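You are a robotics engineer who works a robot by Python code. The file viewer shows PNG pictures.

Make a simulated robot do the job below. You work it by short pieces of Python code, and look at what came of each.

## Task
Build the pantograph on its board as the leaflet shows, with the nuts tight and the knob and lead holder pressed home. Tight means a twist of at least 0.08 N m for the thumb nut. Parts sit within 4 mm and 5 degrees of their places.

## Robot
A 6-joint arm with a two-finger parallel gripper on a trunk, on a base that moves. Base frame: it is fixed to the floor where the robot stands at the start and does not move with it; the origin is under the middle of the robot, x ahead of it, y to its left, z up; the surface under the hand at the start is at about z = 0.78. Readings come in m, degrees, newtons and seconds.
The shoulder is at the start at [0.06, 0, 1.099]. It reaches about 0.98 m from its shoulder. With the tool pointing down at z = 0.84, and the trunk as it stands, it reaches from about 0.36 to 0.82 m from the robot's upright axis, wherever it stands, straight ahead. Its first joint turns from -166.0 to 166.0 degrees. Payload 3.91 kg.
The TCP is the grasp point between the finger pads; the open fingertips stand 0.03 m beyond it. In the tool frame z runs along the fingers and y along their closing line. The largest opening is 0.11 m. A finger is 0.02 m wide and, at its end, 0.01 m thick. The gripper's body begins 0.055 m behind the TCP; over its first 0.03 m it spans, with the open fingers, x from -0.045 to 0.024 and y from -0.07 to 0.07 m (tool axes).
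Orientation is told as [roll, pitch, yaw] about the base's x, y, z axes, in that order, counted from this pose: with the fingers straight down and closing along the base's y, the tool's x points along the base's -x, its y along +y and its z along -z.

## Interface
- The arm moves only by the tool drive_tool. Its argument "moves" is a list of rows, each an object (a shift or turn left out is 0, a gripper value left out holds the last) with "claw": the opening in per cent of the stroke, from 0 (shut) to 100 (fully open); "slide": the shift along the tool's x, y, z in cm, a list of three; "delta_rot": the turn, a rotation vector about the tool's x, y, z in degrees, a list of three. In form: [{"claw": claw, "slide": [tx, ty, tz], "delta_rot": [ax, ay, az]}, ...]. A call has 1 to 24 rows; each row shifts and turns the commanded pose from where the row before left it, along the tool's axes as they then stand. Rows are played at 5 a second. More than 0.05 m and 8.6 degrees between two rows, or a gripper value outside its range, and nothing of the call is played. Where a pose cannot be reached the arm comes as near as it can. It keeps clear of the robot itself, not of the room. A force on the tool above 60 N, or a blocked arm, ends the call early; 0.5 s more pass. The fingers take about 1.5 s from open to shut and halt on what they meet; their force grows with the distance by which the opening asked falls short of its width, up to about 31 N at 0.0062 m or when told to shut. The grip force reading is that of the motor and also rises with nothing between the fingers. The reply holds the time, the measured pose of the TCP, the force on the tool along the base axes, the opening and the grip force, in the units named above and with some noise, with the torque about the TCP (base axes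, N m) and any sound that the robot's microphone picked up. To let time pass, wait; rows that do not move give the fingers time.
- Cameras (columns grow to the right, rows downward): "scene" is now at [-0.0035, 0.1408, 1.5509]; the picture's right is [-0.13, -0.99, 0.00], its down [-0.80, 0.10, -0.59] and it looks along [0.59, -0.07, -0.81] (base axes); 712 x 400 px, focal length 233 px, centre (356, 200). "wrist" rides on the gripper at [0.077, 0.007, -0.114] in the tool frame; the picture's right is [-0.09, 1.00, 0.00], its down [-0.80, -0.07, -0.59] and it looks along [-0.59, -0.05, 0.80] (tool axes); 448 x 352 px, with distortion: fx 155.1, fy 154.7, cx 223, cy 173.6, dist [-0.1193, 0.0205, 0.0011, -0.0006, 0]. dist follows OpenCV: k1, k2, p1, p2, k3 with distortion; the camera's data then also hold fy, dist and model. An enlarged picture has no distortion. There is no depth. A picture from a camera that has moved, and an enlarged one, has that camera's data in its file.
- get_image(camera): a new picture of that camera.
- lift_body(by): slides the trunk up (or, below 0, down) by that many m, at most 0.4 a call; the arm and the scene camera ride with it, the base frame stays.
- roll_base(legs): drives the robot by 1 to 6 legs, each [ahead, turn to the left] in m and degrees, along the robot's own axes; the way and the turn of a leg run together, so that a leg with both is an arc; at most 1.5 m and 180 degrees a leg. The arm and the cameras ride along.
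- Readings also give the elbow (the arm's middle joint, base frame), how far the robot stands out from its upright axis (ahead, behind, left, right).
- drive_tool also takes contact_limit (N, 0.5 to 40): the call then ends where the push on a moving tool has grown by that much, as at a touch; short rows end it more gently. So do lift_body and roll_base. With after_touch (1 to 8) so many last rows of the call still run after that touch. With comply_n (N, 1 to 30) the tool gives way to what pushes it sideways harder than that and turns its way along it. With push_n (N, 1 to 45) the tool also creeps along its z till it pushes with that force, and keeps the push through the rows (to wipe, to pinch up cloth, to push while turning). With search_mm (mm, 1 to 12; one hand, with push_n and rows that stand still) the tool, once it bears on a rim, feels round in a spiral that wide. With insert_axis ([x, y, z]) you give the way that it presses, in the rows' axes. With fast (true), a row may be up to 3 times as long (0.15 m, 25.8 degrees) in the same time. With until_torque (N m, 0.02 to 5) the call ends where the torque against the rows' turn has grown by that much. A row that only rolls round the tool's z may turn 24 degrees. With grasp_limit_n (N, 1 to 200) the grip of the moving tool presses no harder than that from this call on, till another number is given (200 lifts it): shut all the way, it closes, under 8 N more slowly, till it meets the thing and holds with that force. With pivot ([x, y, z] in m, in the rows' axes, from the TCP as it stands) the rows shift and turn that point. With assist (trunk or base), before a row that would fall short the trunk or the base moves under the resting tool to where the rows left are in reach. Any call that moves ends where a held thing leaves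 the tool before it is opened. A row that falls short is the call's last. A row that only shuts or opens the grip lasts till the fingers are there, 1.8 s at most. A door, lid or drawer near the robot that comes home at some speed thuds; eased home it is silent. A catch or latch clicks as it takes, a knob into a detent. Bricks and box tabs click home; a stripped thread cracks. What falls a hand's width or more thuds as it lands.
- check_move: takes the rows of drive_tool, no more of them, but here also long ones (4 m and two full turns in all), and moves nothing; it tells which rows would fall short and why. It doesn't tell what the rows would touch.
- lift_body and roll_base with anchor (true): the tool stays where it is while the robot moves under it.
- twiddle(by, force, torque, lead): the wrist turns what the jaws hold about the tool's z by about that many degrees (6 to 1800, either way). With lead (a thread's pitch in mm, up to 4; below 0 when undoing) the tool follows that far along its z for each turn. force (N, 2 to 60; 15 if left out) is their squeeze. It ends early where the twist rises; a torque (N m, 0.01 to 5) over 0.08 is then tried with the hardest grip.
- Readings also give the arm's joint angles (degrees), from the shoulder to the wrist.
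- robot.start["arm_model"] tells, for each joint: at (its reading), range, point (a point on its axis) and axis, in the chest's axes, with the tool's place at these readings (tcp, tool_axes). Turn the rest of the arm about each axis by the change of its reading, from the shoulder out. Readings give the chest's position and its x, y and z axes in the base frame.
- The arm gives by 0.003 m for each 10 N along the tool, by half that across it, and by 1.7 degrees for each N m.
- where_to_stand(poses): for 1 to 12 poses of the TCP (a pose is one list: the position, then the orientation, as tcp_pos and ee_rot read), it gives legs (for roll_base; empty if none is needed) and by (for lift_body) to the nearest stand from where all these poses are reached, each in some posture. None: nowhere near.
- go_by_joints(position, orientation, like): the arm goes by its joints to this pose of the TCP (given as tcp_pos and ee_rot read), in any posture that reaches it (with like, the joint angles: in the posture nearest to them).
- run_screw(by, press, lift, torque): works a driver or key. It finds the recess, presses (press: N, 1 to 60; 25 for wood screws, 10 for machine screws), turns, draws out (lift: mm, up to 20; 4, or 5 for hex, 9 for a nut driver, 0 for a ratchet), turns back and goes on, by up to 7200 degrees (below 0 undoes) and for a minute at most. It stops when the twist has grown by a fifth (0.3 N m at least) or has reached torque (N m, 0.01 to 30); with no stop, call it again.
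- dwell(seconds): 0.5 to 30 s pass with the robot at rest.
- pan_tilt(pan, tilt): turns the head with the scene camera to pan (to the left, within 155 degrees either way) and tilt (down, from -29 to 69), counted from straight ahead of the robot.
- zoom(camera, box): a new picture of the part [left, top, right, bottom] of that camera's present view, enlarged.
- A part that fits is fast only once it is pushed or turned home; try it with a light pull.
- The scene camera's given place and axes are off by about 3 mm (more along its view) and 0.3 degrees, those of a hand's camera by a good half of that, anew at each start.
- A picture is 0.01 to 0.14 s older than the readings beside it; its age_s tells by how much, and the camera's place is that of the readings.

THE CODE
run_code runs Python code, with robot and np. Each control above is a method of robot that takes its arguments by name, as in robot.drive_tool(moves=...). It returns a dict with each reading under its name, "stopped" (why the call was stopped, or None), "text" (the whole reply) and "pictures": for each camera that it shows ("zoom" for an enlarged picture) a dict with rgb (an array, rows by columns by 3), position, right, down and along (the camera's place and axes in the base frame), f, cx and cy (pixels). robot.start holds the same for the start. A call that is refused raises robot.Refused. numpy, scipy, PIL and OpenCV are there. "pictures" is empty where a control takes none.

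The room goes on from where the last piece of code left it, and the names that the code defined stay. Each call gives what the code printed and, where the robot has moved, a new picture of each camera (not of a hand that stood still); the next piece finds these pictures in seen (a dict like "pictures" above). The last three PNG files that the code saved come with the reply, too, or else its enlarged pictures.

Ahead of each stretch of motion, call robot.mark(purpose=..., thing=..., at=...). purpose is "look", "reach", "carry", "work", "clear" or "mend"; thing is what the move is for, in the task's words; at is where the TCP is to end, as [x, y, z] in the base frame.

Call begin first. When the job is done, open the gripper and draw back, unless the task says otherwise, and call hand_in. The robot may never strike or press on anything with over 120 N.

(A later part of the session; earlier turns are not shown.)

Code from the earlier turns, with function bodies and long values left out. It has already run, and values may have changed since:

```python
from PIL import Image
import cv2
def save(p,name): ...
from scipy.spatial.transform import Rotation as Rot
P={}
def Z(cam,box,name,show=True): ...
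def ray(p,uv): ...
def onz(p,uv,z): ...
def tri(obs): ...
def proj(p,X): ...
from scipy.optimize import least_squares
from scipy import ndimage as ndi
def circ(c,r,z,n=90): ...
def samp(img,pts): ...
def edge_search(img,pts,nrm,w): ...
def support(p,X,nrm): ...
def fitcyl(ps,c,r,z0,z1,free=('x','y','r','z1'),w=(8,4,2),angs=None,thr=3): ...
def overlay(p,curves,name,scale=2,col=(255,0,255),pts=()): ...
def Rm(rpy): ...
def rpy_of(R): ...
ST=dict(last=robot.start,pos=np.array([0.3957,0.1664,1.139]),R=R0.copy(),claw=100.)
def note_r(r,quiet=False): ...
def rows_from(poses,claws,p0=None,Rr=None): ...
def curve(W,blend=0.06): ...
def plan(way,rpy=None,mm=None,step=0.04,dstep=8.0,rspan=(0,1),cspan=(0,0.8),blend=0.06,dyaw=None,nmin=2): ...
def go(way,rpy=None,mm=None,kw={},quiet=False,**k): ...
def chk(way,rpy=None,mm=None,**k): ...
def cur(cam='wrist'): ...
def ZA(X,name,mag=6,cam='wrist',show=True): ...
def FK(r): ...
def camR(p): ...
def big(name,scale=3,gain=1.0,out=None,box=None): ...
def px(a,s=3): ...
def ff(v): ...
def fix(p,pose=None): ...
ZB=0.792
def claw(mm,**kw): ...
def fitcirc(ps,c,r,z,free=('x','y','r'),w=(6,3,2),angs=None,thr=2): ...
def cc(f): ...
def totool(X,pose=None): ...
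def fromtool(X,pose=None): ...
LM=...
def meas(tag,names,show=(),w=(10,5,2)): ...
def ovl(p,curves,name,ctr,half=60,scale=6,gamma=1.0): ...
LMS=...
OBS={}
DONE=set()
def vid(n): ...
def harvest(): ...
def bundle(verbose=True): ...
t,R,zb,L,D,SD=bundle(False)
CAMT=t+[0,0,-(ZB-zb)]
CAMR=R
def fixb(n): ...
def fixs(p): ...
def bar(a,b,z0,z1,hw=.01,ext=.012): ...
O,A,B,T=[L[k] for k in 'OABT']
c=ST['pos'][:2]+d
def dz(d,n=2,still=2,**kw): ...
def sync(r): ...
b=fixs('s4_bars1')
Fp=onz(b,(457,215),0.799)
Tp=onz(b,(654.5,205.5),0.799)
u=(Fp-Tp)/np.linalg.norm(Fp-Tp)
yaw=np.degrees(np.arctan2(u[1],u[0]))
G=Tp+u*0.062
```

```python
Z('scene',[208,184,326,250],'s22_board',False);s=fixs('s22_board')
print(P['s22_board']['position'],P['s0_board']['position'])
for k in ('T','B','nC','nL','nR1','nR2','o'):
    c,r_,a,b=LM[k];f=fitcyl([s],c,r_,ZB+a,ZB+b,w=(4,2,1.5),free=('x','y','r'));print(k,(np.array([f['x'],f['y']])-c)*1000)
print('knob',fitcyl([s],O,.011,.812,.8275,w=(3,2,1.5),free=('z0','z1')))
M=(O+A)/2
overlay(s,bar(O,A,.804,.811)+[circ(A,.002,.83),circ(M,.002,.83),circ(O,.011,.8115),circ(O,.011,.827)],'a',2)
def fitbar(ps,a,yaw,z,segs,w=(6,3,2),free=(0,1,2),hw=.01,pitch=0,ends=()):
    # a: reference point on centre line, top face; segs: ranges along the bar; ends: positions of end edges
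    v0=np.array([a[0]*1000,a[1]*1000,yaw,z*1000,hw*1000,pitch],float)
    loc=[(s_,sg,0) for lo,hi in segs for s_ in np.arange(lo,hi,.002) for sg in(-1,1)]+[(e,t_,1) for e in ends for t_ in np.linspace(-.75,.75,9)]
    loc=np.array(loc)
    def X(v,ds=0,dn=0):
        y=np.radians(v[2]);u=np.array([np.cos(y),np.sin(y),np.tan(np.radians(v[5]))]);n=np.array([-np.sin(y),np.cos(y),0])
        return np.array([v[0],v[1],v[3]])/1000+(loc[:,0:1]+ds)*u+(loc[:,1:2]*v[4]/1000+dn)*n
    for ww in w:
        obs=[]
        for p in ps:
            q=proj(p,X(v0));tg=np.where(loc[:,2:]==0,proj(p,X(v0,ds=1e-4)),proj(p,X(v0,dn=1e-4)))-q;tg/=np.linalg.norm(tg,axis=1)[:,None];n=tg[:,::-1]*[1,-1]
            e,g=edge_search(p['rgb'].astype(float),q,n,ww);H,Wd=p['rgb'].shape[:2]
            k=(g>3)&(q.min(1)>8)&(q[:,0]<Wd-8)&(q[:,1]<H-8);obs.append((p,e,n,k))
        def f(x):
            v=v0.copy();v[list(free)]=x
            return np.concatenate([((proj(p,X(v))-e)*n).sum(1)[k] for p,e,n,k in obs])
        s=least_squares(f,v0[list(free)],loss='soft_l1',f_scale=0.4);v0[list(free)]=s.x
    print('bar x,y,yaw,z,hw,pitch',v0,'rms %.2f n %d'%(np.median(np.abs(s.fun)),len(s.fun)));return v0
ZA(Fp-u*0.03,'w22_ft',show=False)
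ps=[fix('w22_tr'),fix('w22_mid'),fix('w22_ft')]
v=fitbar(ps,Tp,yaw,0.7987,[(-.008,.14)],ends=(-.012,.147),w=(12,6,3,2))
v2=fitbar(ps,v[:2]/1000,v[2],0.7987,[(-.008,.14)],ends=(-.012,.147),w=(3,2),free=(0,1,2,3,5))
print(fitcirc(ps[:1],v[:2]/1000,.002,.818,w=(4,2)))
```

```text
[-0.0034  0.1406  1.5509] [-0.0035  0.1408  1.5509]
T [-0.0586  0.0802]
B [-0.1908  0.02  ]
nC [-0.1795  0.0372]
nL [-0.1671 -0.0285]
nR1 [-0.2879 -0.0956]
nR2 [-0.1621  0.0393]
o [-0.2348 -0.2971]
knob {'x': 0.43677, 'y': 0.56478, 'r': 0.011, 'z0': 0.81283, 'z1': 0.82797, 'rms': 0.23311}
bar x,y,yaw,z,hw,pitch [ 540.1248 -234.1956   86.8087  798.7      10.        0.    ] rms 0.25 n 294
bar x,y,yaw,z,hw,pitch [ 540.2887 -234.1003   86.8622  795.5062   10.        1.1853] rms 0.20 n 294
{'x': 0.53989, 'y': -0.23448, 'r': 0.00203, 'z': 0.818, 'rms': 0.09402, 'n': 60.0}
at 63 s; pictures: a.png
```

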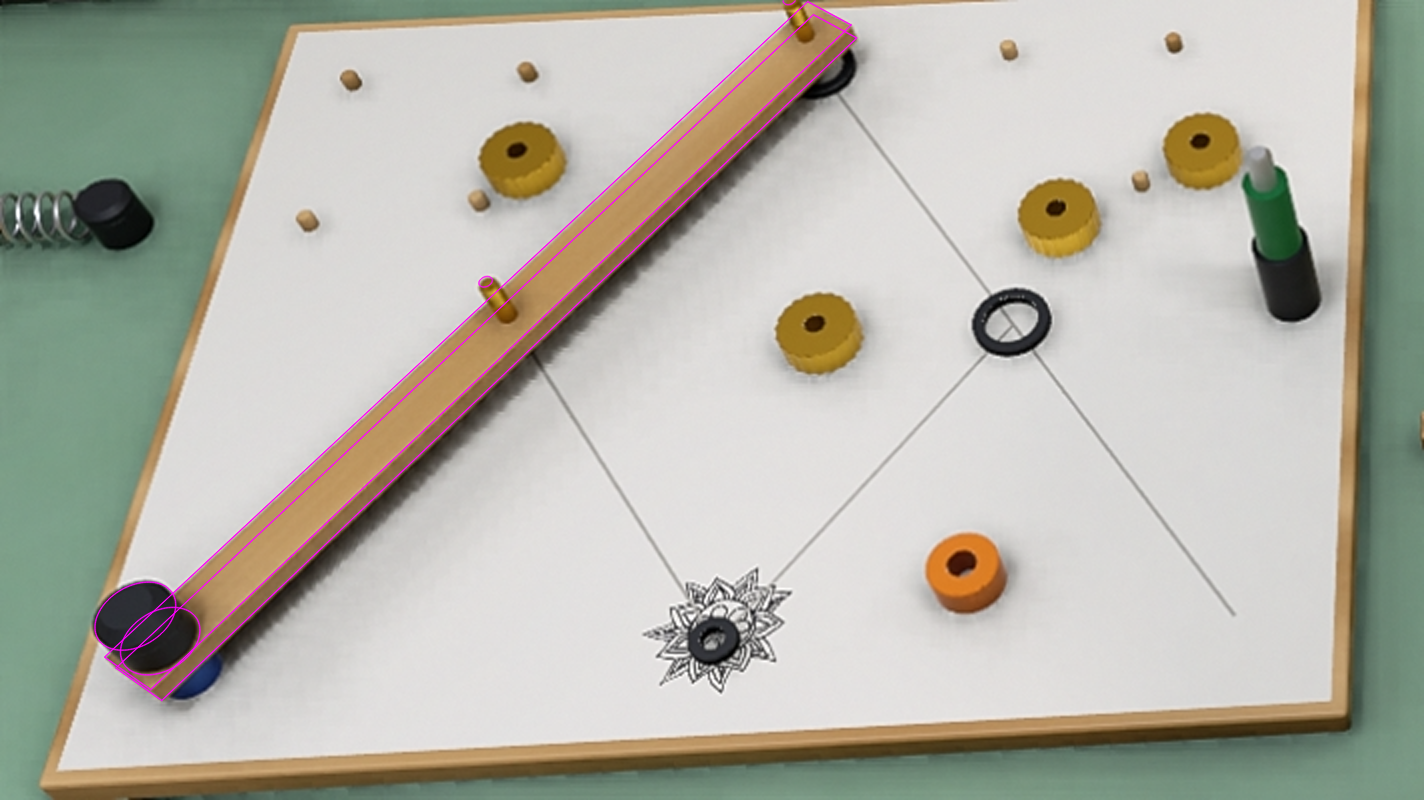

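```python
yaw=86.83;u=np.array([np.cos(np.radians(yaw)),np.sin(np.radians(yaw))]);Tp=np.array([0.5401,-0.2342]);G=Tp+u*0.062
r=go([[*G,0.85],[*G,0.819]],[0,0,yaw],step=0.012)
ZA([*Tp,0.81],'w23_tr',show=False);ZA([*(G-u*0.01),0.8],'w23_mid',mag=3,show=False)
v=fitbar([fix('w23_tr'),fix('w23_mid')],Tp,yaw,0.7987,[(-.008,.10)],ends=(-.012,),w=(10,6,3,2))
assert np.linalg.norm(v[:2]/1000-Tp)<0.003
claw(0)
robot.mark(purpose='carry',thing='short wooden bar',at=[0.4751,0.3715,0.831])
uTB=(B-T)/np.linalg.norm(B-T);G2=T+uTB*0.062
r=go([[*G,0.945],[G2[0],G2[1],0.945],[*G2,0.846]],[0,0,-38.6],blend=0.05,step=0.04,dstep=8.5,rspan=(0.12,0.92))
ZA([*T,0.835],'w24_tr');ZA([*(G2-uTB*0.01),0.825],'w24_mid',mag=3)
```

```text
{'time_s': 64.3, 'tcp_pos': [0.5453, -0.1729, 0.819], 'ee_rot': [0.2, 0.2, 86.8], 'contact_force': [-0.5, -0.3, -0.3], 'ft_torque': [0.02, 0.05, -0.01], 'width': 0.0357, 'grasp_force': 0.0, 'stopped': None}
    joint angles: [19.5, 47.4, 0.0, 106.9, -0.5, 25.8, -105.9] | joints allow a turn about the tool's z of: [280.0, -60.0]
    rows 6 cmd [ 0.5435 -0.1723  0.819 ] [ 0.    0.   86.83] err mm [ 1.7715 -0.6051  0.    ]
bar x,y,yaw,z,hw,pitch [ 539.2802 -234.4672   86.8068  798.7      10.        0.    ] rms 0.25 n 143
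{'time_s': 65.1, 'tcp_pos': [0.5442, -0.1715, 0.8204], 'ee_rot': [0.2, 0.2, 86.8], 'contact_force': [-0.5, 0.1, 0.3], 'ft_torque': [0.01, 0.0, 0.02], 'width': 0.0189, 'grasp_force': 31.1, 'stopped': None}
    mean force: [0.07, 0.06, -0.07] | joint angles: [19.5, 47.3, 0.0, 106.9, -0.5, 25.9, -105.8] | joints allow a turn about the tool's z of: [280.0, -60.0]
{'time_s': 70.2, 'tcp_pos': [0.4753, 0.372, 0.8444], 'ee_rot': [-0.1, 0.3, -38.4], 'contact_force': [1.1, 0.1, 0.2], 'ft_torque': [0.0, 0.0, 0.01], 'width': 0.0189, 'grasp_force': 31.2, 'stopped': None}
    joint angles: [-41.8, 47.9, 0.0, 98.7, 0.4, 33.5, 79.9] | joints allow a turn about the tool's z of: [90.0, -250.0]
    rows 23 cmd [0.4751 0.3715 0.846 ] [  0.    0.  -38.6] err mm [ 0.1831  0.5407 -1.6   ]
at 70 s; pictures: scene, wrist, w24_tr.png, w24_mid.png
```

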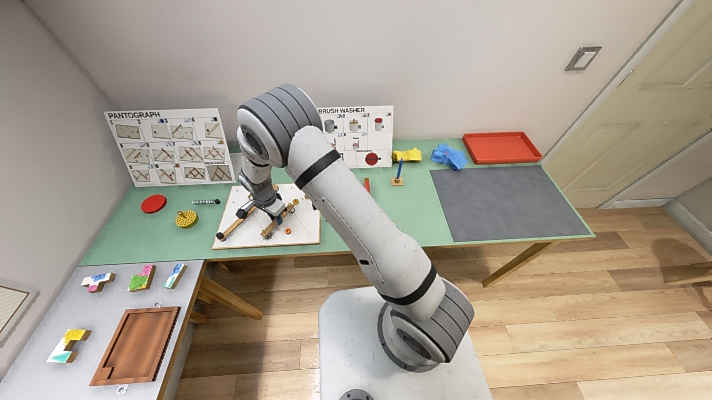

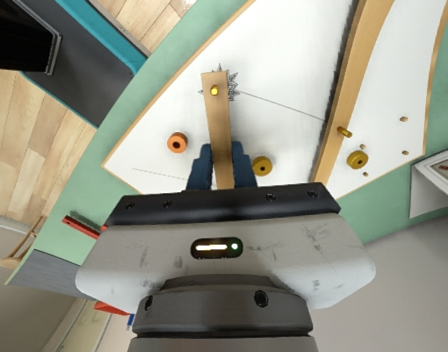

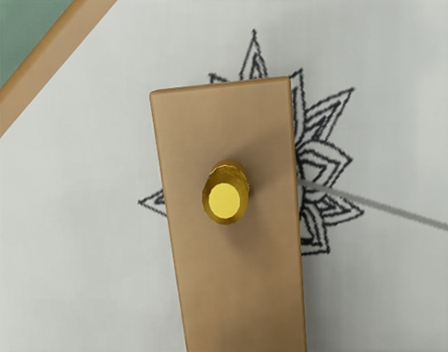

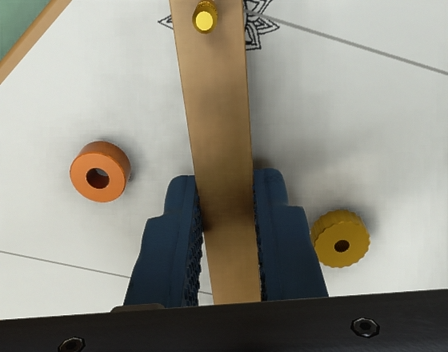

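```python
s=fixs('s_board');pegs=[onz(s,uv,ZB+.002)[:2] for uv in [(193,65),(270,62),(174,127),(249,118),(480,52),(552,49),(537.5,109.5)]]
for i in (0,2): print(fitcyl([fixb('w13_pegs')],pegs[i],.0025,ZB,ZB+.004,w=(5,3,2)))
def stuff(tag,names):
    w=cur()
    for k in names:
        c,r_,a,b=LMS[k][:4];ZA([*c,ZB+(a+b)/2],f'{tag}_{k}',show=False)
for i in (0,1,2,4,5,6):
    f=fitcyl([fixs('s0_board')],pegs[i],.00245,ZB,ZB+.004,w=(3,2,1.5),free=('x','y','r'));print(f)
    LMS[f'p{i}']=[[f['x'],f['y']],.00245,0,.004,0,999]
def localize(v,extra=()):
    ob=[(k,)+OBS[(vv,k)][:2] for vv,k in OBS if vv==v]
    xc,Rc=P[ob[0][1]]['cmd']
    pts=[(np.r_[LMS[k][0],ZB+(LMS[k][2]+LMS[k][3])/2],n,uv) for k,n,uv in ob]+list(extra)
    def f(d):
        Rt=Rot.from_rotvec(d[3:],degrees=True).as_matrix()@Rc;out=[]
        for X,n,uv in pts:
            p=P[n];X=CAMR.T@(Rt.T@(X-xc-d[:3]/1000)-CAMT);dd=np.r_[(uv-np.array([p['cx'],p['cy']]))/p['f'],1];dd/=np.linalg.norm(dd)
            out+=list(np.cross(dd,X)/(0.00008+0.0003*np.linalg.norm(X)))
        return np.r_[out,d[:3]/1.0,d[3:]/0.2]
    s=least_squares(f,np.zeros(6),loss='soft_l1',f_scale=1.5);D[v]=s.x
    print('view',v,[o[0] for o in ob],'delta',s.x,'sd',np.sqrt(np.diag(np.linalg.inv(s.jac.T@s.jac))),'maxres %.1f'%np.abs(s.fun).max())
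    return s.x
stuff('w24',['o','nC','nL','p0','p1','p2']);harvest();localize(24)
def rect(p,c,half=0.03,res=0.0001,z=ZB):
    g=np.arange(-half,half,res);X,Y=np.meshgrid(c[0]+g,c[1]+g,indexing='ij')
    q=proj(p,np.stack([X,Y,np.full_like(X,z)],-1)).astype(np.float32)
    return cv2.remap(p['rgb'],q[...,0],q[...,1],cv2.INTER_CUBIC)
a=rect(fixb('w16_T'),T)[...,1];b=rect(fixb('w24_tr'),T)[...,1]
Image.fromarray(np.stack([a,b,b],-1)).save('a.png')
```

```text
{'x': 0.66134, 'y': 0.55522, 'r': 0.00272, 'z0': 0.792, 'z1': 0.797, 'rms': 0.05664}
{'x': 0.60151, 'y': 0.55912, 'r': 0.00273, 'z0': 0.792, 'z1': 0.79693, 'rms': 0.02888}
{'x': 0.66187, 'y': 0.55544, 'r': 0.00287, 'z0': 0.792, 'z1': 0.796, 'rms': 0.04916}
{'x': 0.65796, 'y': 0.49546, 'r': 0.00286, 'z0': 0.792, 'z1': 0.796, 'rms': 0.04642}
{'x': 0.60205, 'y': 0.55936, 'r': 0.00287, 'z0': 0.792, 'z1': 0.796, 'rms': 0.22839}
{'x': 0.64723, 'y': 0.33072, 'r': 0.00286, 'z0': 0.792, 'z1': 0.796, 'rms': 0.02075}
{'x': 0.6435, 'y': 0.27373, 'r': 0.00281, 'z0': 0.792, 'z1': 0.796, 'rms': 0.00358}
{'x': 0.58403, 'y': 0.28459, 'r': 0.00289, 'z0': 0.792, 'z1': 0.796, 'rms': 0.04278}
view 24 ['B', 'o', 'nC', 'nL'] delta [-0.2413  0.3157 -0.6772 -0.3027 -0.1656  0.0952] sd [0.2211 0.4063 0.4227 0.2325 0.2102 0.0969] maxres 34.1
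at 70 s; pictures: a.png
```

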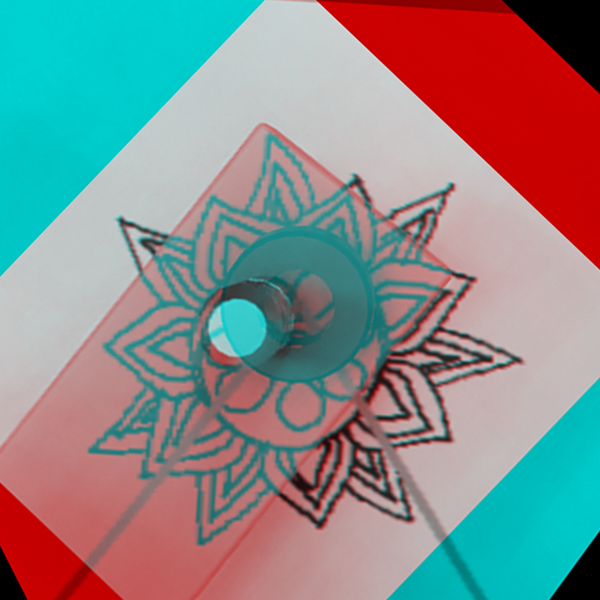

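```python
for i in (0,1,2,4,5,6):
    f=fitcyl([fixs('s0_board')],LMS[f'p{i}'][0],.00275,ZB,ZB+.005,w=(3,2,1.5),free=('x','y','r'))
    LMS[f'p{i}']=[[f['x'],f['y']],.00275,0,.005,0,999]
LMS['B'][5]=21;LMS['T'][5]=21;del OBS[(24,'B')]
DONE-= {n for n in P if n.startswith('w24')};harvest()
def flower(n,ref='w16_T'):
    a=rect(fixb(ref),T)[...,1].astype(np.float32);B_=rect(fixb(n),T).astype(np.float32);b=B_[...,1]
    mask=(np.abs(B_[...,0]-B_[...,2])<22)&(B_.sum(-1)>0);mask=ndi.binary_erosion(ndi.binary_opening(mask,iterations=8),iterations=14)&ndi.binary_erosion(a>0,iterations=20)
    hp=lambda x:cv2.GaussianBlur(x,(0,0),1.5)-cv2.GaussianBlur(x,(0,0),5)
    a,b=hp(a),hp(b)*mask;C=cv2.matchTemplate(a,b[20:-20,20:-20].astype(np.float32),cv2.TM_CCORR);i,j=np.unravel_index(C.argmax(),C.shape)
    d=np.array([i-20,j-20])*1e-4;print('flower shift mm',d*1000)
    return (np.r_[T+d,ZB],n,proj(fixb(n),np.r_[T,ZB]))
localize(24);localize(24,[flower('w24_tr')])
zt=0.846+D[24][2]/1000-0.0208
v=fitbar([fixb('w24_tr'),fixb('w24_mid')],T,-38.6,zt,[(-.008,.045),(.085,.10)],ends=(-.012,),w=(8,4,2))
v2=fitbar([fixb('w24_tr'),fixb('w24_mid')],v[:2]/1000,v[2],zt,[(-.008,.045),(.085,.10)],ends=(-.012,),w=(3,2),free=(0,1,2,3))
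f=fitcirc([fixb('w24_tr')],v[:2]/1000,.002,zt+.019,w=(4,2));print(f,T,B)
print('foot at',v[:2]/1000+0.135*np.array([np.cos(np.radians(v[2])),np.sin(np.radians(v[2]))]))
ZA([*T,0.805],'s24_T',cam='scene',mag=14)
```

```text
view 24 ['o', 'nC', 'nL', 'p1', 'p0', 'p2'] delta [-0.2004 -0.25   -0.9479  0.1487  0.0204  0.1202] sd [0.1591 0.232  0.3126 0.1181 0.1196 0.0527] maxres 0.9
flower shift mm [0. 0.]
view 24 ['o', 'nC', 'nL', 'p1', 'p0', 'p2'] delta [-0.2004 -0.25   -0.9479  0.1487  0.0204  0.1202] sd [0.1325 0.1535 0.2524 0.1094 0.1148 0.0348] maxres 0.9
bar x,y,yaw,z,hw,pitch [425.9981 410.1321 -38.4941 824.2521  10.       0.    ] rms 0.25 n 103
bar x,y,yaw,z,hw,pitch [426.0226 410.2013 -38.5175 824.9856  10.       0.    ] rms 0.17 n 103
{'x': 0.42616, 'y': 0.4101, 'r': 0.00203, 'z': 0.84325, 'rms': 0.05454, 'n': 60.0} [0.4268 0.4103] [0.5322 0.3257]
foot at [0.5317 0.3261]
at 70 s; pictures: s24_T.png
```

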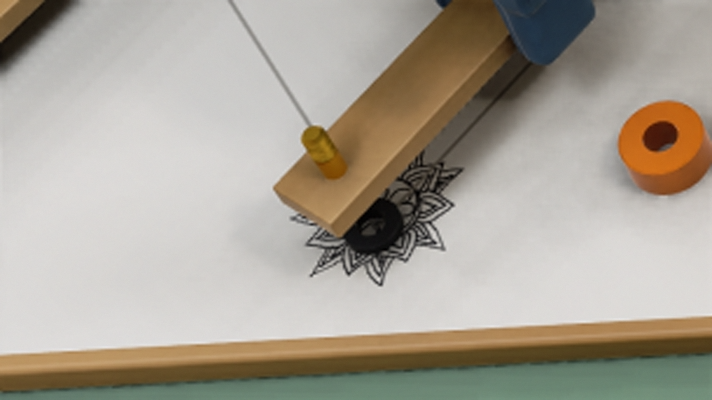

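```python
c=ST['pos'][:2]+[0.0006,-0.0001]
r=go([[*c,0.841],[*c,0.8305]],[0,0,-38.8],blend=0.002,step=0.003,rspan=(0,0.4),kw=dict(contact_limit=3))
ZA([*T,0.82],'w25_tr');ZA([*(G2-uTB*0.01),0.811],'w25_mid',mag=3,show=False)
stuff('w25',['o','nC','nL','p0','p2']);harvest();localize(25);localize(25,[flower('w25_tr')])
v2=fitbar([fixb('w25_tr'),fixb('w25_mid')],T,-38.7,0.811,[(-.008,.045),(.085,.10)],ends=(-.012,),w=(8,4,2),free=(0,1,2,3))
print(fitcirc([fixb('w25_tr')],T,.002,.83,w=(6,2)))
ZA([*T,0.805],'s25_T',cam='scene',mag=14);
```

```text
{'time_s': 72.1, 'tcp_pos': [0.477, 0.3712, 0.8351], 'ee_rot': [0.0, -0.1, -38.8], 'contact_force': [-0.2, -0.3, -0.7], 'ft_torque': [-0.01, 0.01, 0.0], 'width': 0.0189, 'grasp_force': 31.2, 'stopped': "stopped in row 7: the force on the tool changed by as much as was asked; the commanded pose now lies on the row's line, as far along as the tool got"}
    joint angles: [-41.7, 49.1, 0.0, 98.4, 0.1, 32.4, 80.5] | joints allow a turn about the tool's z of: [90.0, -250.0] | stopped in row 7: the force on the tool changed by as much as was asked; the commanded pose now lies on the row's line, as far along as the tool got
    rows 7 cmd [0.4757 0.3714 0.8351] [  0.    0.  -38.8] err mm [ 1.2831 -0.1593  0.    ]
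view 25 ['o', 'nC', 'nL', 'p1', 'p0', 'p2'] delta [ 0.7683 -0.7146 -0.7978  0.1347 -0.1153  0.0119] sd [0.1479 0.2114 0.2941 0.1132 0.1184 0.0521] maxres 0.8
flower shift mm [ 0.  -0.1]
view 25 ['o', 'nC', 'nL', 'p1', 'p0', 'p2'] delta [ 0.7755 -0.7856 -0.8658  0.1523 -0.1297  0.0287] sd [0.1188 0.1318 0.2347 0.1058 0.1147 0.0341] maxres 0.9
bar x,y,yaw,z,hw,pitch [427.3031 410.2753 -38.8714 813.905   10.       0.    ] rms 0.21 n 103
{'x': 0.42704, 'y': 0.41038, 'r': 0.00236, 'z': 0.83, 'rms': 0.5924, 'n': 43.0}
at 72 s; pictures: scene, wrist, w25_tr.png, s25_T.png
```

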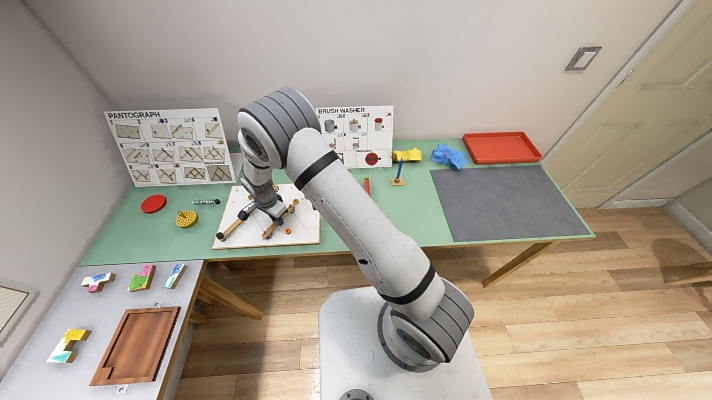

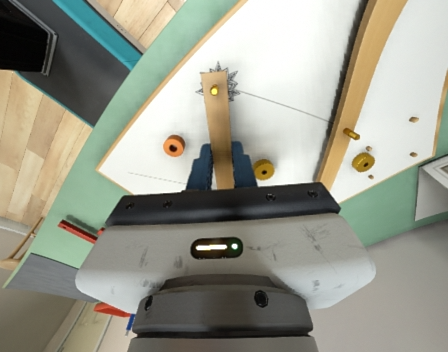

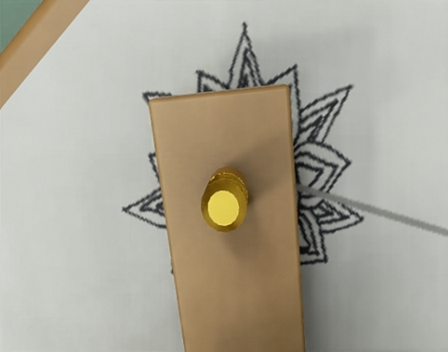

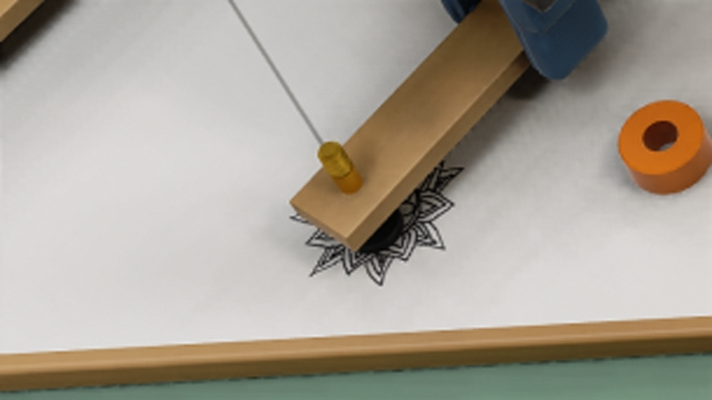

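```python
def nudge(d,n=2,still=2,dyaw=0,**kw):
    d=np.array(d,float);e=rpy_of(ST['R'])
    poses=[(ST['pos']+d*(i+1)/n,Rm(e+[0,0,dyaw*(i+1)/n])) for i in range(n)]
    r=robot.drive_tool(moves=rows_from(poses,[None]*n)+[{}]*still,**kw);note_r(r)
    ST['pos'],ST['R']=poses[-1]
    if r['stopped']: sync(r)
    return r
print(fitcirc([fixb('w13_T')],T,.0035,ZB+.003,w=(3,2)),fitcirc([fixb('w16_B')],B,.009,ZB+.003,w=(3,2)))
r=nudge([-0.0003,0,-0.0028],3)
ZA([*T,0.82],'w26_tr');ZA([*(G2-uTB*0.01),0.811],'w26_mid',mag=3,show=False)
stuff('w26',['o','nC','nL','p0','p2']);harvest();localize(26);localize(26,[flower('w26_tr')])
v2=fitbar([fixb('w26_tr'),fixb('w26_mid')],T,-38.7,0.811,[(-.008,.045),(.085,.10)],ends=(-.012,),w=(8,4,2),free=(0,1,2,3))
```

```text
{'x': 0.42653, 'y': 0.40986, 'r': 0.00366, 'z': 0.795, 'rms': 0.292, 'n': 60.0} {'x': 0.53265, 'y': 0.3253, 'r': 0.00883, 'z': 0.795, 'rms': 0.14522, 'n': 60.0}
{'time_s': 73.2, 'tcp_pos': [0.4746, 0.3716, 0.8333], 'ee_rot': [0.1, 0.3, -38.8], 'contact_force': [-0.2, 0.1, 3.3], 'ft_torque': [0.04, 0.08, 0.01], 'width': 0.0189, 'grasp_force': 30.8, 'stopped': None}
    mean force: [-0.4, -0.42, 2.42] | joint angles: [-41.7, 49.4, 0.0, 98.5, 0.4, 32.1, 80.2] | joints allow a turn about the tool's z of: [90.0, -250.0]
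view 26 ['o', 'nC', 'nL', 'p1', 'p0', 'p2'] delta [-0.2595 -0.7937 -0.6219  0.213  -0.0312  0.0468] sd [0.1424 0.207  0.2834 0.1156 0.1156 0.0517] maxres 1.1
flower shift mm [ 0.  -0.1]
view 26 ['o', 'nC', 'nL', 'p1', 'p0', 'p2'] delta [-0.2496 -0.8641 -0.6887  0.2314 -0.0439  0.0637] sd [0.1138 0.1288 0.2266 0.1077 0.1126 0.0339] maxres 1.2
bar x,y,yaw,z,hw,pitch [426.431  409.6207 -38.795  810.7418  10.       0.    ] rms 0.27 n 103
at 73 s; pictures: scene, wrist, w26_tr.png
```

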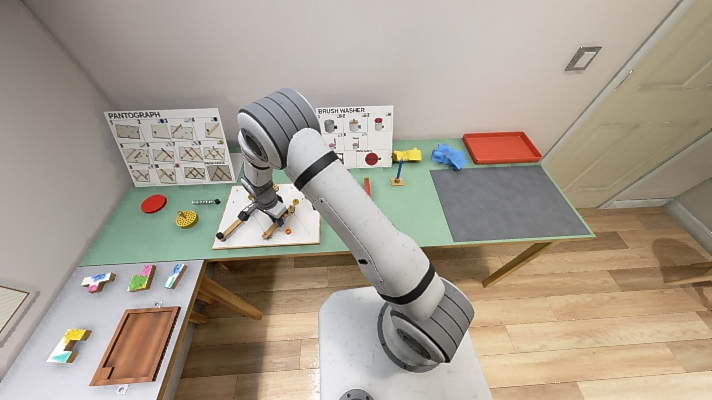

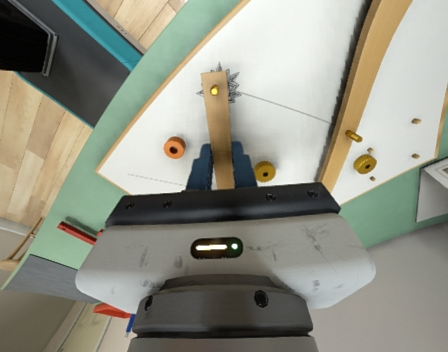

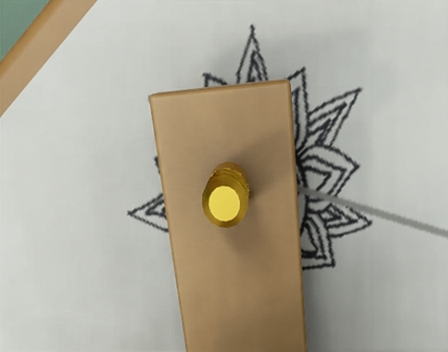

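```python
b=fixs('s_bars');print(P['w10_sr0']['cmd'][0])
print('SR0',tri([(b,(235,158)),(fix('w10_sr0'),(252,186))]))
print('SR1',tri([(b,(244.5,292.5)),(fix('w10_sr1'),(225.5,180.5))]))
print('LR0',tri([(b,(315,362)),(fix('w10_sr1'),(189.5,331.5))]))
zr=0.8005
LRA=onz(b,(315,362),zr);LRB=onz(b,(303,216),zr);LRE=onz(b,(293,91),zr+.004);print(LRA,LRB,LRE,np.linalg.norm(LRA-LRB),onz(b,(306.5,262),zr),onz(b,(299.5,173),zr))
print('rail',onz(b,(275,267.5),zr-.007),onz(b,(275,275),zr-.007),onz(b,(268,180),zr-.007),onz(b,(268,186.5),zr-.007))
u=(LRA-LRB)[:2];u/=np.linalg.norm(u);yaw=np.degrees(np.arctan2(u[1],u[0]));G=LRA[:2]-u*0.062;print(G,yaw)
chk([[*ST['pos'][:2],0.93],[*G,0.93],[*G,0.87]],[0,0,yaw],blend=0.05,step=0.035,dstep=13,rspan=(0.18,0.96),dyaw=1)
chk([[*ST['pos'][:2],0.93],[*G,0.93],[*G,0.82]],[0,0,yaw+0.6],dyaw=1)
```

```text
[0.702 0.043 0.865]
SR0 (array([0.5826, 0.0721, 0.7987]), [0.54, 0.54])
SR1 (array([0.4475, 0.081 , 0.799 ]), [0.28, 0.28])
LR0 (array([0.38  , 0.0358, 0.7991]), [0.31, 0.31])
[0.3793 0.0357 0.8005] [0.5138 0.0233 0.8005] [0.6476 0.0111 0.8045] 0.1350356808689139 [0.4688 0.0277 0.8005] [0.5584 0.0192 0.8005]
rail [0.4711 0.0528 0.7935] [0.4641 0.0538 0.7935] [0.5595 0.046  0.7935] [0.5527 0.047  0.7935]
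[0.4411 0.03  ] 174.72388865414504
24 every row is in reach
31 every row is in reach
at 73 s; pictures: scene, wrist
```

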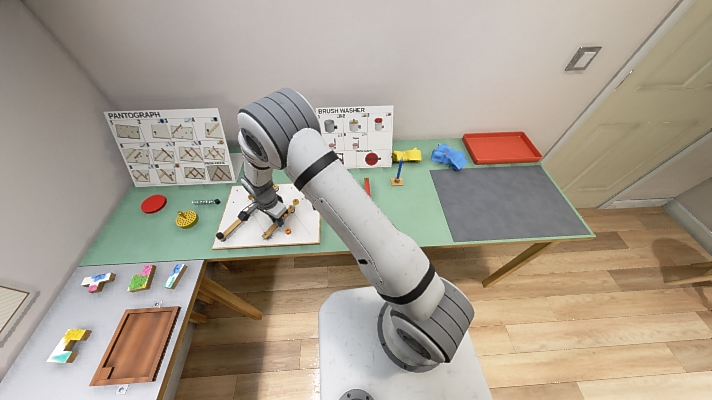

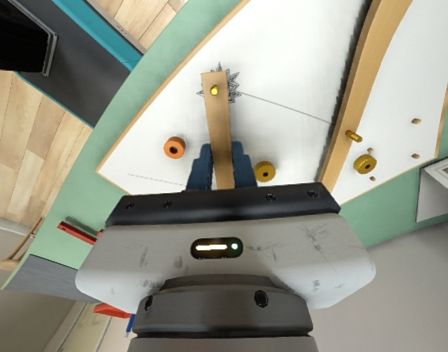

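```python
robot.mark(purpose='clear',thing='short wooden bar',at=[*ST['pos'][:2],0.93])
claw(34)
G=G+[0.0007,0]
robot.mark(purpose='reach',thing='long red bar',at=[*G,0.819])
r=go([[*ST['pos'][:2],0.93],[*G,0.93],[*G,0.868]],[0,0,yaw],blend=0.05,step=0.035,dstep=13,rspan=(0.18,0.96),dyaw=1,kw=dict(fast=True))
ZA([*LRB[:2],0.799],'w27_B');ZA([*(G-u*0.01),0.799],'w27_mid',mag=3);ZA([*(G+u*0.035),0.799],'w27_A',show=False)
ps=[fix('w27_B'),fix('w27_mid'),fix('w27_A')]
v=fitbar(ps,LRB+[.0007,0,0],yaw,0.799,[(-.03,.14)],ends=(.147,),w=(12,6,3,2))
v=fitbar(ps,v[:2]/1000,v[2],0.799,[(-.03,.14)],ends=(.147,),w=(3,2),free=(0,1,2,3))
print(fitcirc(ps[:1],v[:2]/1000,.0036,.799,w=(8,4,2)))
```

```text
{'time_s': 74.0, 'tcp_pos': [0.4743, 0.372, 0.8302], 'ee_rot': [0.0, 0.3, -38.8], 'contact_force': [-1.1, 0.3, 0.1], 'ft_torque': [-0.02, -0.04, 0.02], 'width': 0.034, 'grasp_force': 0.1, 'stopped': None}
    mean force: [-0.21, 0.0, 0.89] | joint angles: [-41.7, 49.5, 0.0, 98.5, 0.4, 32.0, 80.2] | joints allow a turn about the tool's z of: [90.0, -250.0]
{'time_s': 79.1, 'tcp_pos': [0.4427, 0.0298, 0.868], 'ee_rot': [0.0, -0.1, 174.6], 'contact_force': [0.0, 0.4, -0.2], 'ft_torque': [0.03, -0.01, -0.03], 'width': 0.034, 'grasp_force': 0.0, 'stopped': None}
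    joint angles: [-4.5, 32.0, 0.0, 131.7, -0.1, 16.4, -170.1] | joints allow a turn about the tool's z of: [340.0, 0.0]
    rows 24 cmd [0.4418 0.03   0.868 ] [  0.       0.     174.7239] err mm [ 0.9428 -0.2321  0.    ]
bar x,y,yaw,z,hw,pitch [513.0167  24.6813 174.8745 799.      10.       0.    ] rms 0.25 n 286
bar x,y,yaw,z,hw,pitch [513.9794  24.522  174.8704 800.1803  10.       0.    ] rms 0.20 n 287
{'x': 0.5135, 'y': 0.02464, 'r': 0.00357, 'z': 0.799, 'rms': 0.01533, 'n': 60.0}
at 79 s; pictures: scene, wrist, w27_B.png, w27_mid.png
```

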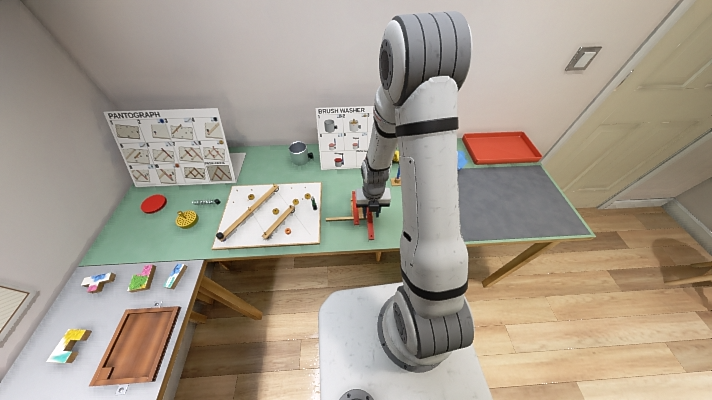

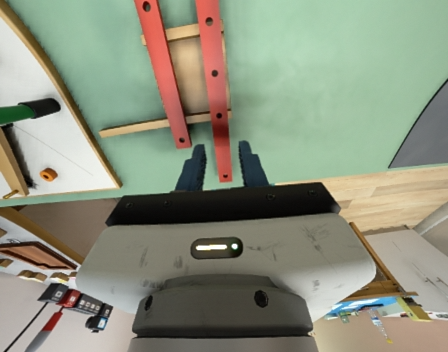

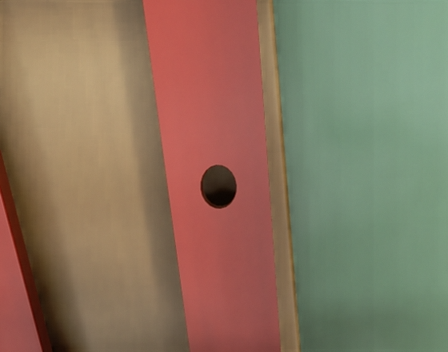

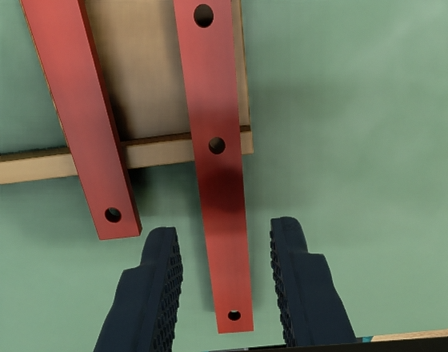

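```python
Z('scene',[208,180,326,246],'s27_board',False);s=fixs('s27_board')
for k in ('nC','nL','nR1','o'):
    c,r_,a,b=LM[k];f=fitcyl([s],c,r_,ZB+a,ZB+b,w=(4,2,1.5),free=('x','y','r'));print(k,(np.array([f['x'],f['y']])-c)*1000)
for k,c in dict(A=A,B=B,M=M,T=T).items():
    f=fitcyl([s],c,.003,.811,.829,w=(2.5,1.5,1),free=('x','y'));print('stud',k,(np.array([f['x'],f['y']])-c)*1000,f['rms'])
overlay(s,bar(T,B,.804,.811)+[circ(c,.002,.83) for c in (A,B,M,T)],'a',2)
yaw=174.87;u=np.array([np.cos(np.radians(yaw)),np.sin(np.radians(yaw))]);HB=np.array([0.5135,0.0246]);G=HB+u*0.073
r=go([[*G,0.845],[*G,0.8195]],[0,0,yaw],step=0.012)
ZA([*HB,0.799],'w28_B',show=False)
f=fitcirc([fix('w28_B')],HB,.0036,.7995,w=(12,6,2));print(f)
assert np.hypot(f['x']-HB[0],f['y']-HB[1])<0.003
claw(0)
uBA=(A-B)/np.linalg.norm(A-B);yaw2=np.degrees(np.arctan2(uBA[1],uBA[0]));G2=B+uBA*((G-[f['x'],f['y']])@u);print(G2,yaw2)
robot.mark(purpose='carry',thing='long red bar',at=[*G2,0.838])
r=go([[*G,0.93],[*G2,0.93],[*G2,0.864]],[0,0,yaw2],blend=0.05,step=0.035,dstep=8.5,rspan=(0.15,0.96))
ZA([*B,0.84],'w29_B');ZA([*(G2-uBA*0.012),0.843],'w29_mid',mag=3)
```

```text
nC [-0.1095  0.0472]
nL [-0.0671 -0.0185]
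nR1 [-0.1279 -0.0256]
o [-0.1048 -0.2771]
stud A [-0.4301 -0.6185] 0.02661
stud B [-0.2308 -0.61  ] 0.02303
stud M [-0.3797 -0.407 ] 0.023
stud T [-0.0986 -0.6298] 0.05674
{'time_s': 80.7, 'tcp_pos': [0.4413, 0.0304, 0.8171], 'ee_rot': [0.1, -0.1, 175.0], 'contact_force': [0.3, 0.0, -0.3], 'ft_torque': [0.01, 0.02, 0.0], 'width': 0.034, 'grasp_force': 0.1, 'stopped': None}
    joint angles: [-4.6, 39.8, 0.0, 130.9, -0.1, 9.5, -170.3] | joints allow a turn about the tool's z of: [340.0, 0.0]
    rows 6 cmd [0.4408 0.0311 0.8195] [  0.     0.   174.87] err mm [ 0.5076 -0.7274 -2.4   ]
{'x': 0.51444, 'y': 0.02505, 'r': 0.00362, 'z': 0.7995, 'rms': 0.06184, 'n': 60.0}
{'time_s': 81.5, 'tcp_pos': [0.4413, 0.0315, 0.8187], 'ee_rot': [0.1, -0.2, 175.0], 'contact_force': [-0.5, 0.4, 0.8], 'ft_torque': [-0.02, 0.02, 0.0], 'width': 0.0186, 'grasp_force': 30.8, 'stopped': None}
    mean force: [0.3, 0.13, 0.27] | joint angles: [-4.6, 39.7, 0.0, 130.8, -0.1, 9.6, -170.3] | joints allow a turn about the tool's z of: [340.0, 0.0]
[0.5953 0.3641] 31.2924948002261
{'time_s': 86.8, 'tcp_pos': [0.5945, 0.3642, 0.8631], 'ee_rot': [0.0, 0.1, 31.3], 'contact_force': [0.3, 1.0, -0.9], 'ft_torque': [0.04, -0.03, -0.04], 'width': 0.0186, 'grasp_force': 30.8, 'stopped': None}
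    joint angles: [-34.3, 55.6, 0.0, 77.7, -0.2, 46.7, 3.0] | joints allow a turn about the tool's z of: [170.0, -170.0]
    rows 24 cmd [0.5953 0.3641 0.864 ] [ 0.      0.     31.2925] err mm [-0.8069  0.1279 -0.9   ]
at 87 s; pictures: scene, wrist, a.png, w29_B.png, w29_mid.png
```

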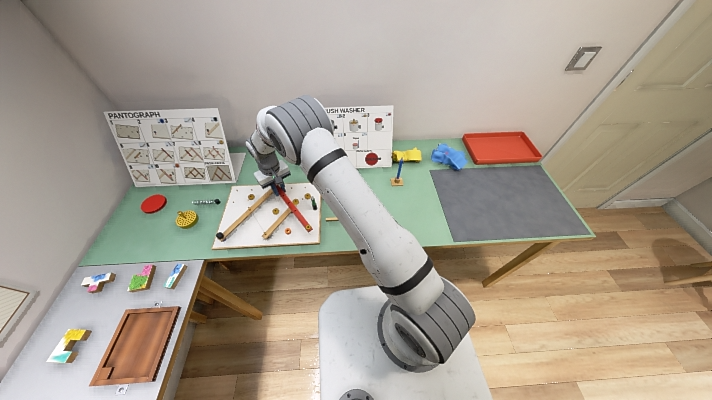

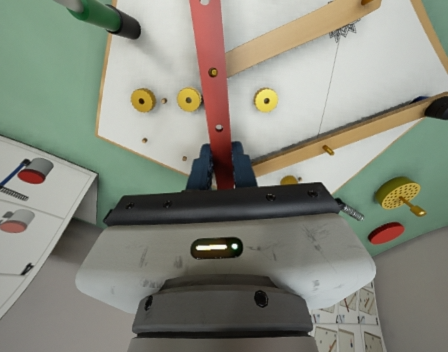

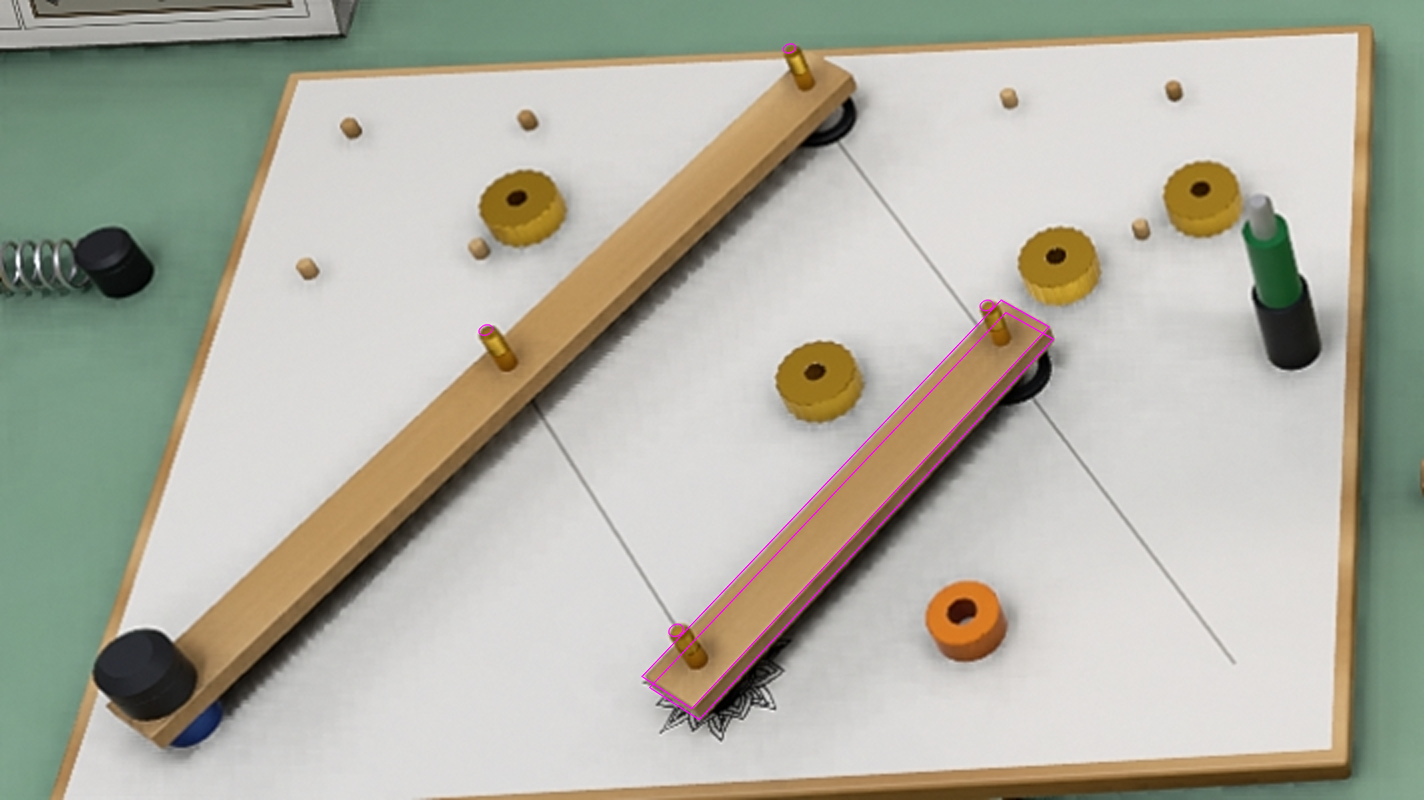

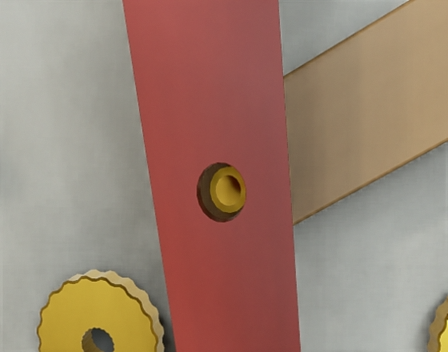

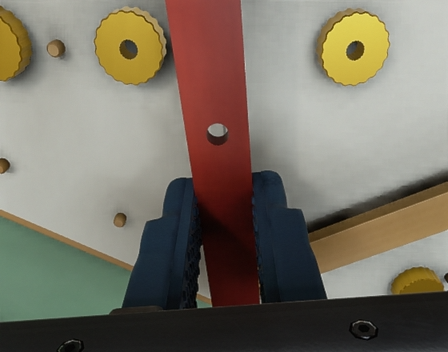

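```python
stuff('w29',['nC','nR1','nR2','p4','p5','p6']);harvest()
for k in [k for k in OBS if k[0]==29 and k[1] in('nL','o','p0','p1','p2')]: del OBS[k]
localize(29)
zt=0.864+D[29][2]/1000-0.0198
ps=[fixb('w29_B'),fixb('w29_mid')]
v=fitbar(ps,B,yaw2,zt,[(-.02,.055),(.095,.11)],w=(8,4,2),free=(1,2))
v=fitbar(ps,v[:2]/1000,v[2],zt,[(-.02,.055),(.095,.11)],w=(3,2),free=(1,2,3,5))
fh=fitcirc(ps[:1],B,.0036,zt,w=(5,3,1.5));print('hole',fh)
f2=fitcirc(ps[1:],B+uBA*.045,.0036,zt,w=(3,1.5));print('hole2',f2,np.degrees(np.arctan2(f2['y']-fh['y'],f2['x']-fh['x'])))
fs=fitcirc(ps[:1],onz(ps[0],(228.5,190.5),.83),.002,.83,w=(2,1.5),thr=1);print('stud',fs,B)
ZA([*M,0.825],'w29_M',show=False);ZA([*A,0.83],'s29_A',cam='scene',mag=14,show=False)
hA=np.array([fh['x'],fh['y']])+0.135*np.array([np.cos(np.radians(v[2])),np.sin(np.radians(v[2]))]);print('holeA',hA,'studA',A+[-.0003,-.0005])
ZA([*(M*0.5+A*0.5),0.811],'w29_LW',mag=3,show=False)
fitbar([fixb('w29_LW')],A,-38.73,0.8108,[(-.2,-.04)],w=(3,2),free=(1,2))
overlay(fixs('s29_A'),[circ(hA,.0036,zt),circ(A,.002,.83)],'b',2)
ovl(ps[0],cc(fh)+cc(fs),'a',[*B,0.84],50,8)
```

```text
view 29 ['p4', 'p6', 'nC', 'nR1', 'nR2', 'p5'] delta [-0.0888 -0.8078 -1.9647 -0.0255  0.004   0.0184] sd [0.1935 0.2296 0.2561 0.1672 0.1441 0.0627] maxres 2.0
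bar x,y,yaw,z,hw,pitch [532.1608 324.5082  31.4795 842.2353  10.       0.    ] rms 0.47 n 101
bar x,y,yaw,z,hw,pitch [532.1608 324.6741  31.4459 844.3027  10.      -0.4755] rms 0.03 n 101
hole {'x': 0.53218, 'y': 0.32503, 'r': 0.00329, 'z': 0.84224, 'rms': 0.41735, 'n': 55.0}
hole2 {'x': 0.57093, 'y': 0.34831, 'r': 0.00356, 'z': 0.84224, 'rms': 0.13649, 'n': 60.0} 30.996361585373105
stud {'x': 0.53201, 'y': 0.32504, 'r': 0.00201, 'z': 0.83, 'rms': 0.01359, 'n': 59.0} [0.5322 0.3257]
holeA [0.6474 0.3955] studA [0.6472 0.3953]
bar x,y,yaw,z,hw,pitch [647.4701 394.8138 -38.8961 810.8     10.       0.    ] rms 0.01 n 128
at 87 s; pictures: b.png, a.png
```

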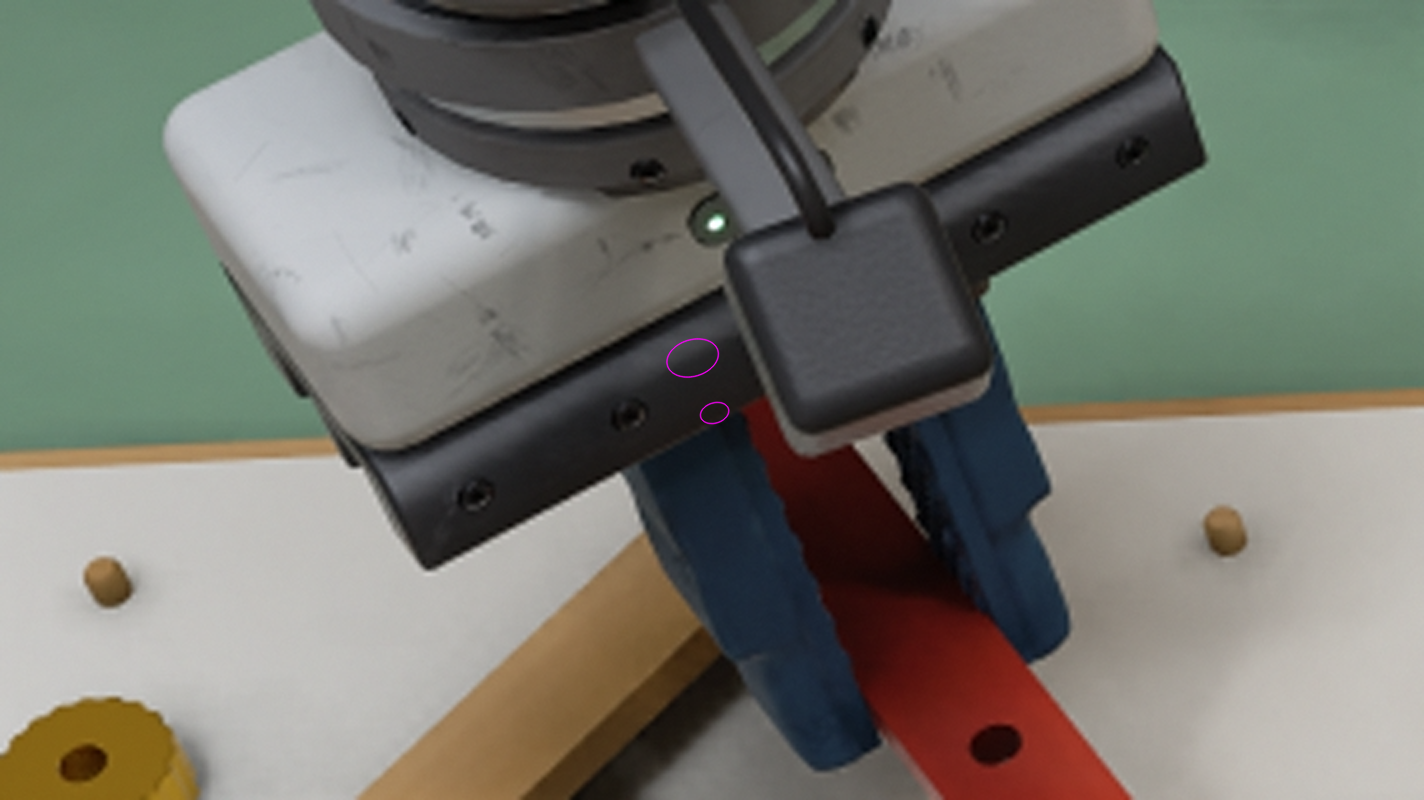

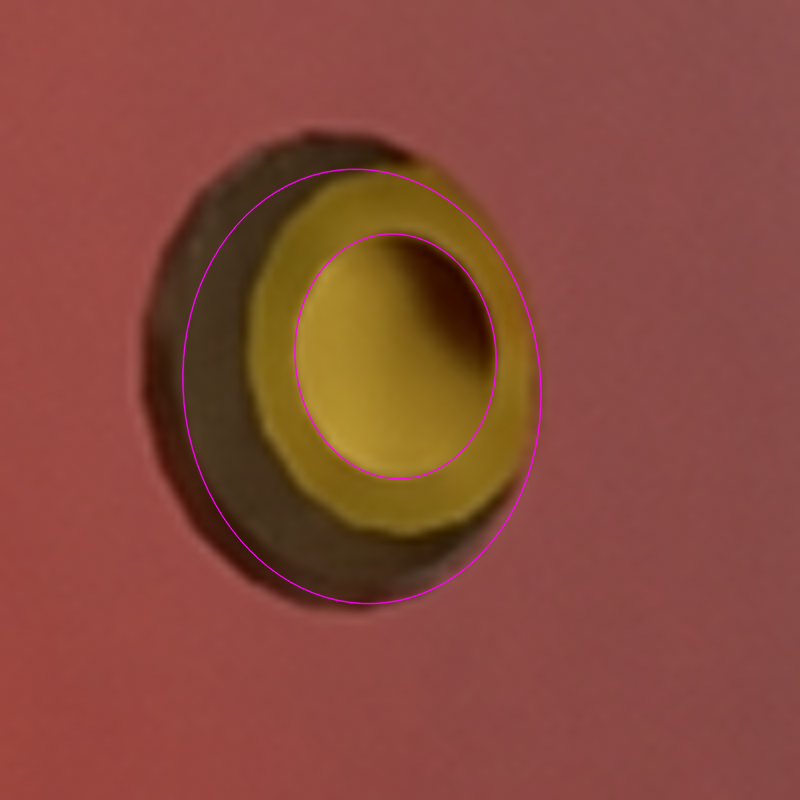

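```python
c=ST['pos'][:2]+[-0.00015,0.0002]
r=go([[*c,0.861],[*c,0.8382]],[0,0,yaw2-0.15],blend=0.002,step=0.003,rspan=(0,0.3),kw=dict(contact_limit=5))
ZA([*B,0.82],'w30_B');ZA([*(G2-uBA*0.012),0.818],'w30_mid',mag=3)
stuff('w30',['nC','nR1','nR2','p4','p5','p6']);harvest()
def drop(v,keep):
    for k in [k for k in OBS if k[0]==v and k[1] not in keep]: del OBS[k]
drop(30,['nC','nR1','nR2','p4','p5','p6']);localize(30)
ps=[fixb('w30_B'),fixb('w30_mid')]
v=fitbar(ps,B,yaw2,0.818,[(-.02,.055),(.095,.11)],w=(8,4,2),free=(1,2,3,5))
print(fitcirc(ps[:1],(0.532,0.325),.002,.83,w=(4,1.5),thr=1))
```

```text
{'time_s': 89.5, 'tcp_pos': [0.5952, 0.3642, 0.8432], 'ee_rot': [0.0, 0.3, 31.4], 'contact_force': [0.7, 0.5, 1.0], 'ft_torque': [0.02, -0.01, 0.0], 'width': 0.0186, 'grasp_force': 31.2, 'stopped': "stopped in row 11: the force on the tool changed by as much as was asked; the commanded pose now lies on the row's line, as far along as the tool got"}
    joint angles: [-34.2, 57.7, 0.0, 76.9, -0.1, 45.6, 2.9] | joints allow a turn about the tool's z of: [170.0, -170.0] | stopped in row 11: the force on the tool changed by as much as was asked; the commanded pose now lies on the row's line, as far along as the tool got
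    rows 11 cmd [0.5952 0.3643 0.8432] [ 0.      0.     31.1425] err mm [ 0.0431 -0.0721  0.    ]
view 30 ['nC', 'p4', 'p6', 'nR2', 'p5'] delta [ 0.353  -1.3414 -1.2345 -0.0498  0.0537  0.267 ] sd [0.1592 0.2042 0.2382 0.1784 0.1442 0.0687] maxres 1.3
bar x,y,yaw,z,hw,pitch [532.1608 324.2606  31.3498 828.3378  10.      -3.5062] rms 0.04 n 101
{'x': 0.53173, 'y': 0.32489, 'r': 0.00204, 'z': 0.83, 'rms': 0.0579, 'n': 60.0}
at 89 s; pictures: scene, wrist, w30_B.png, w30_mid.png
```

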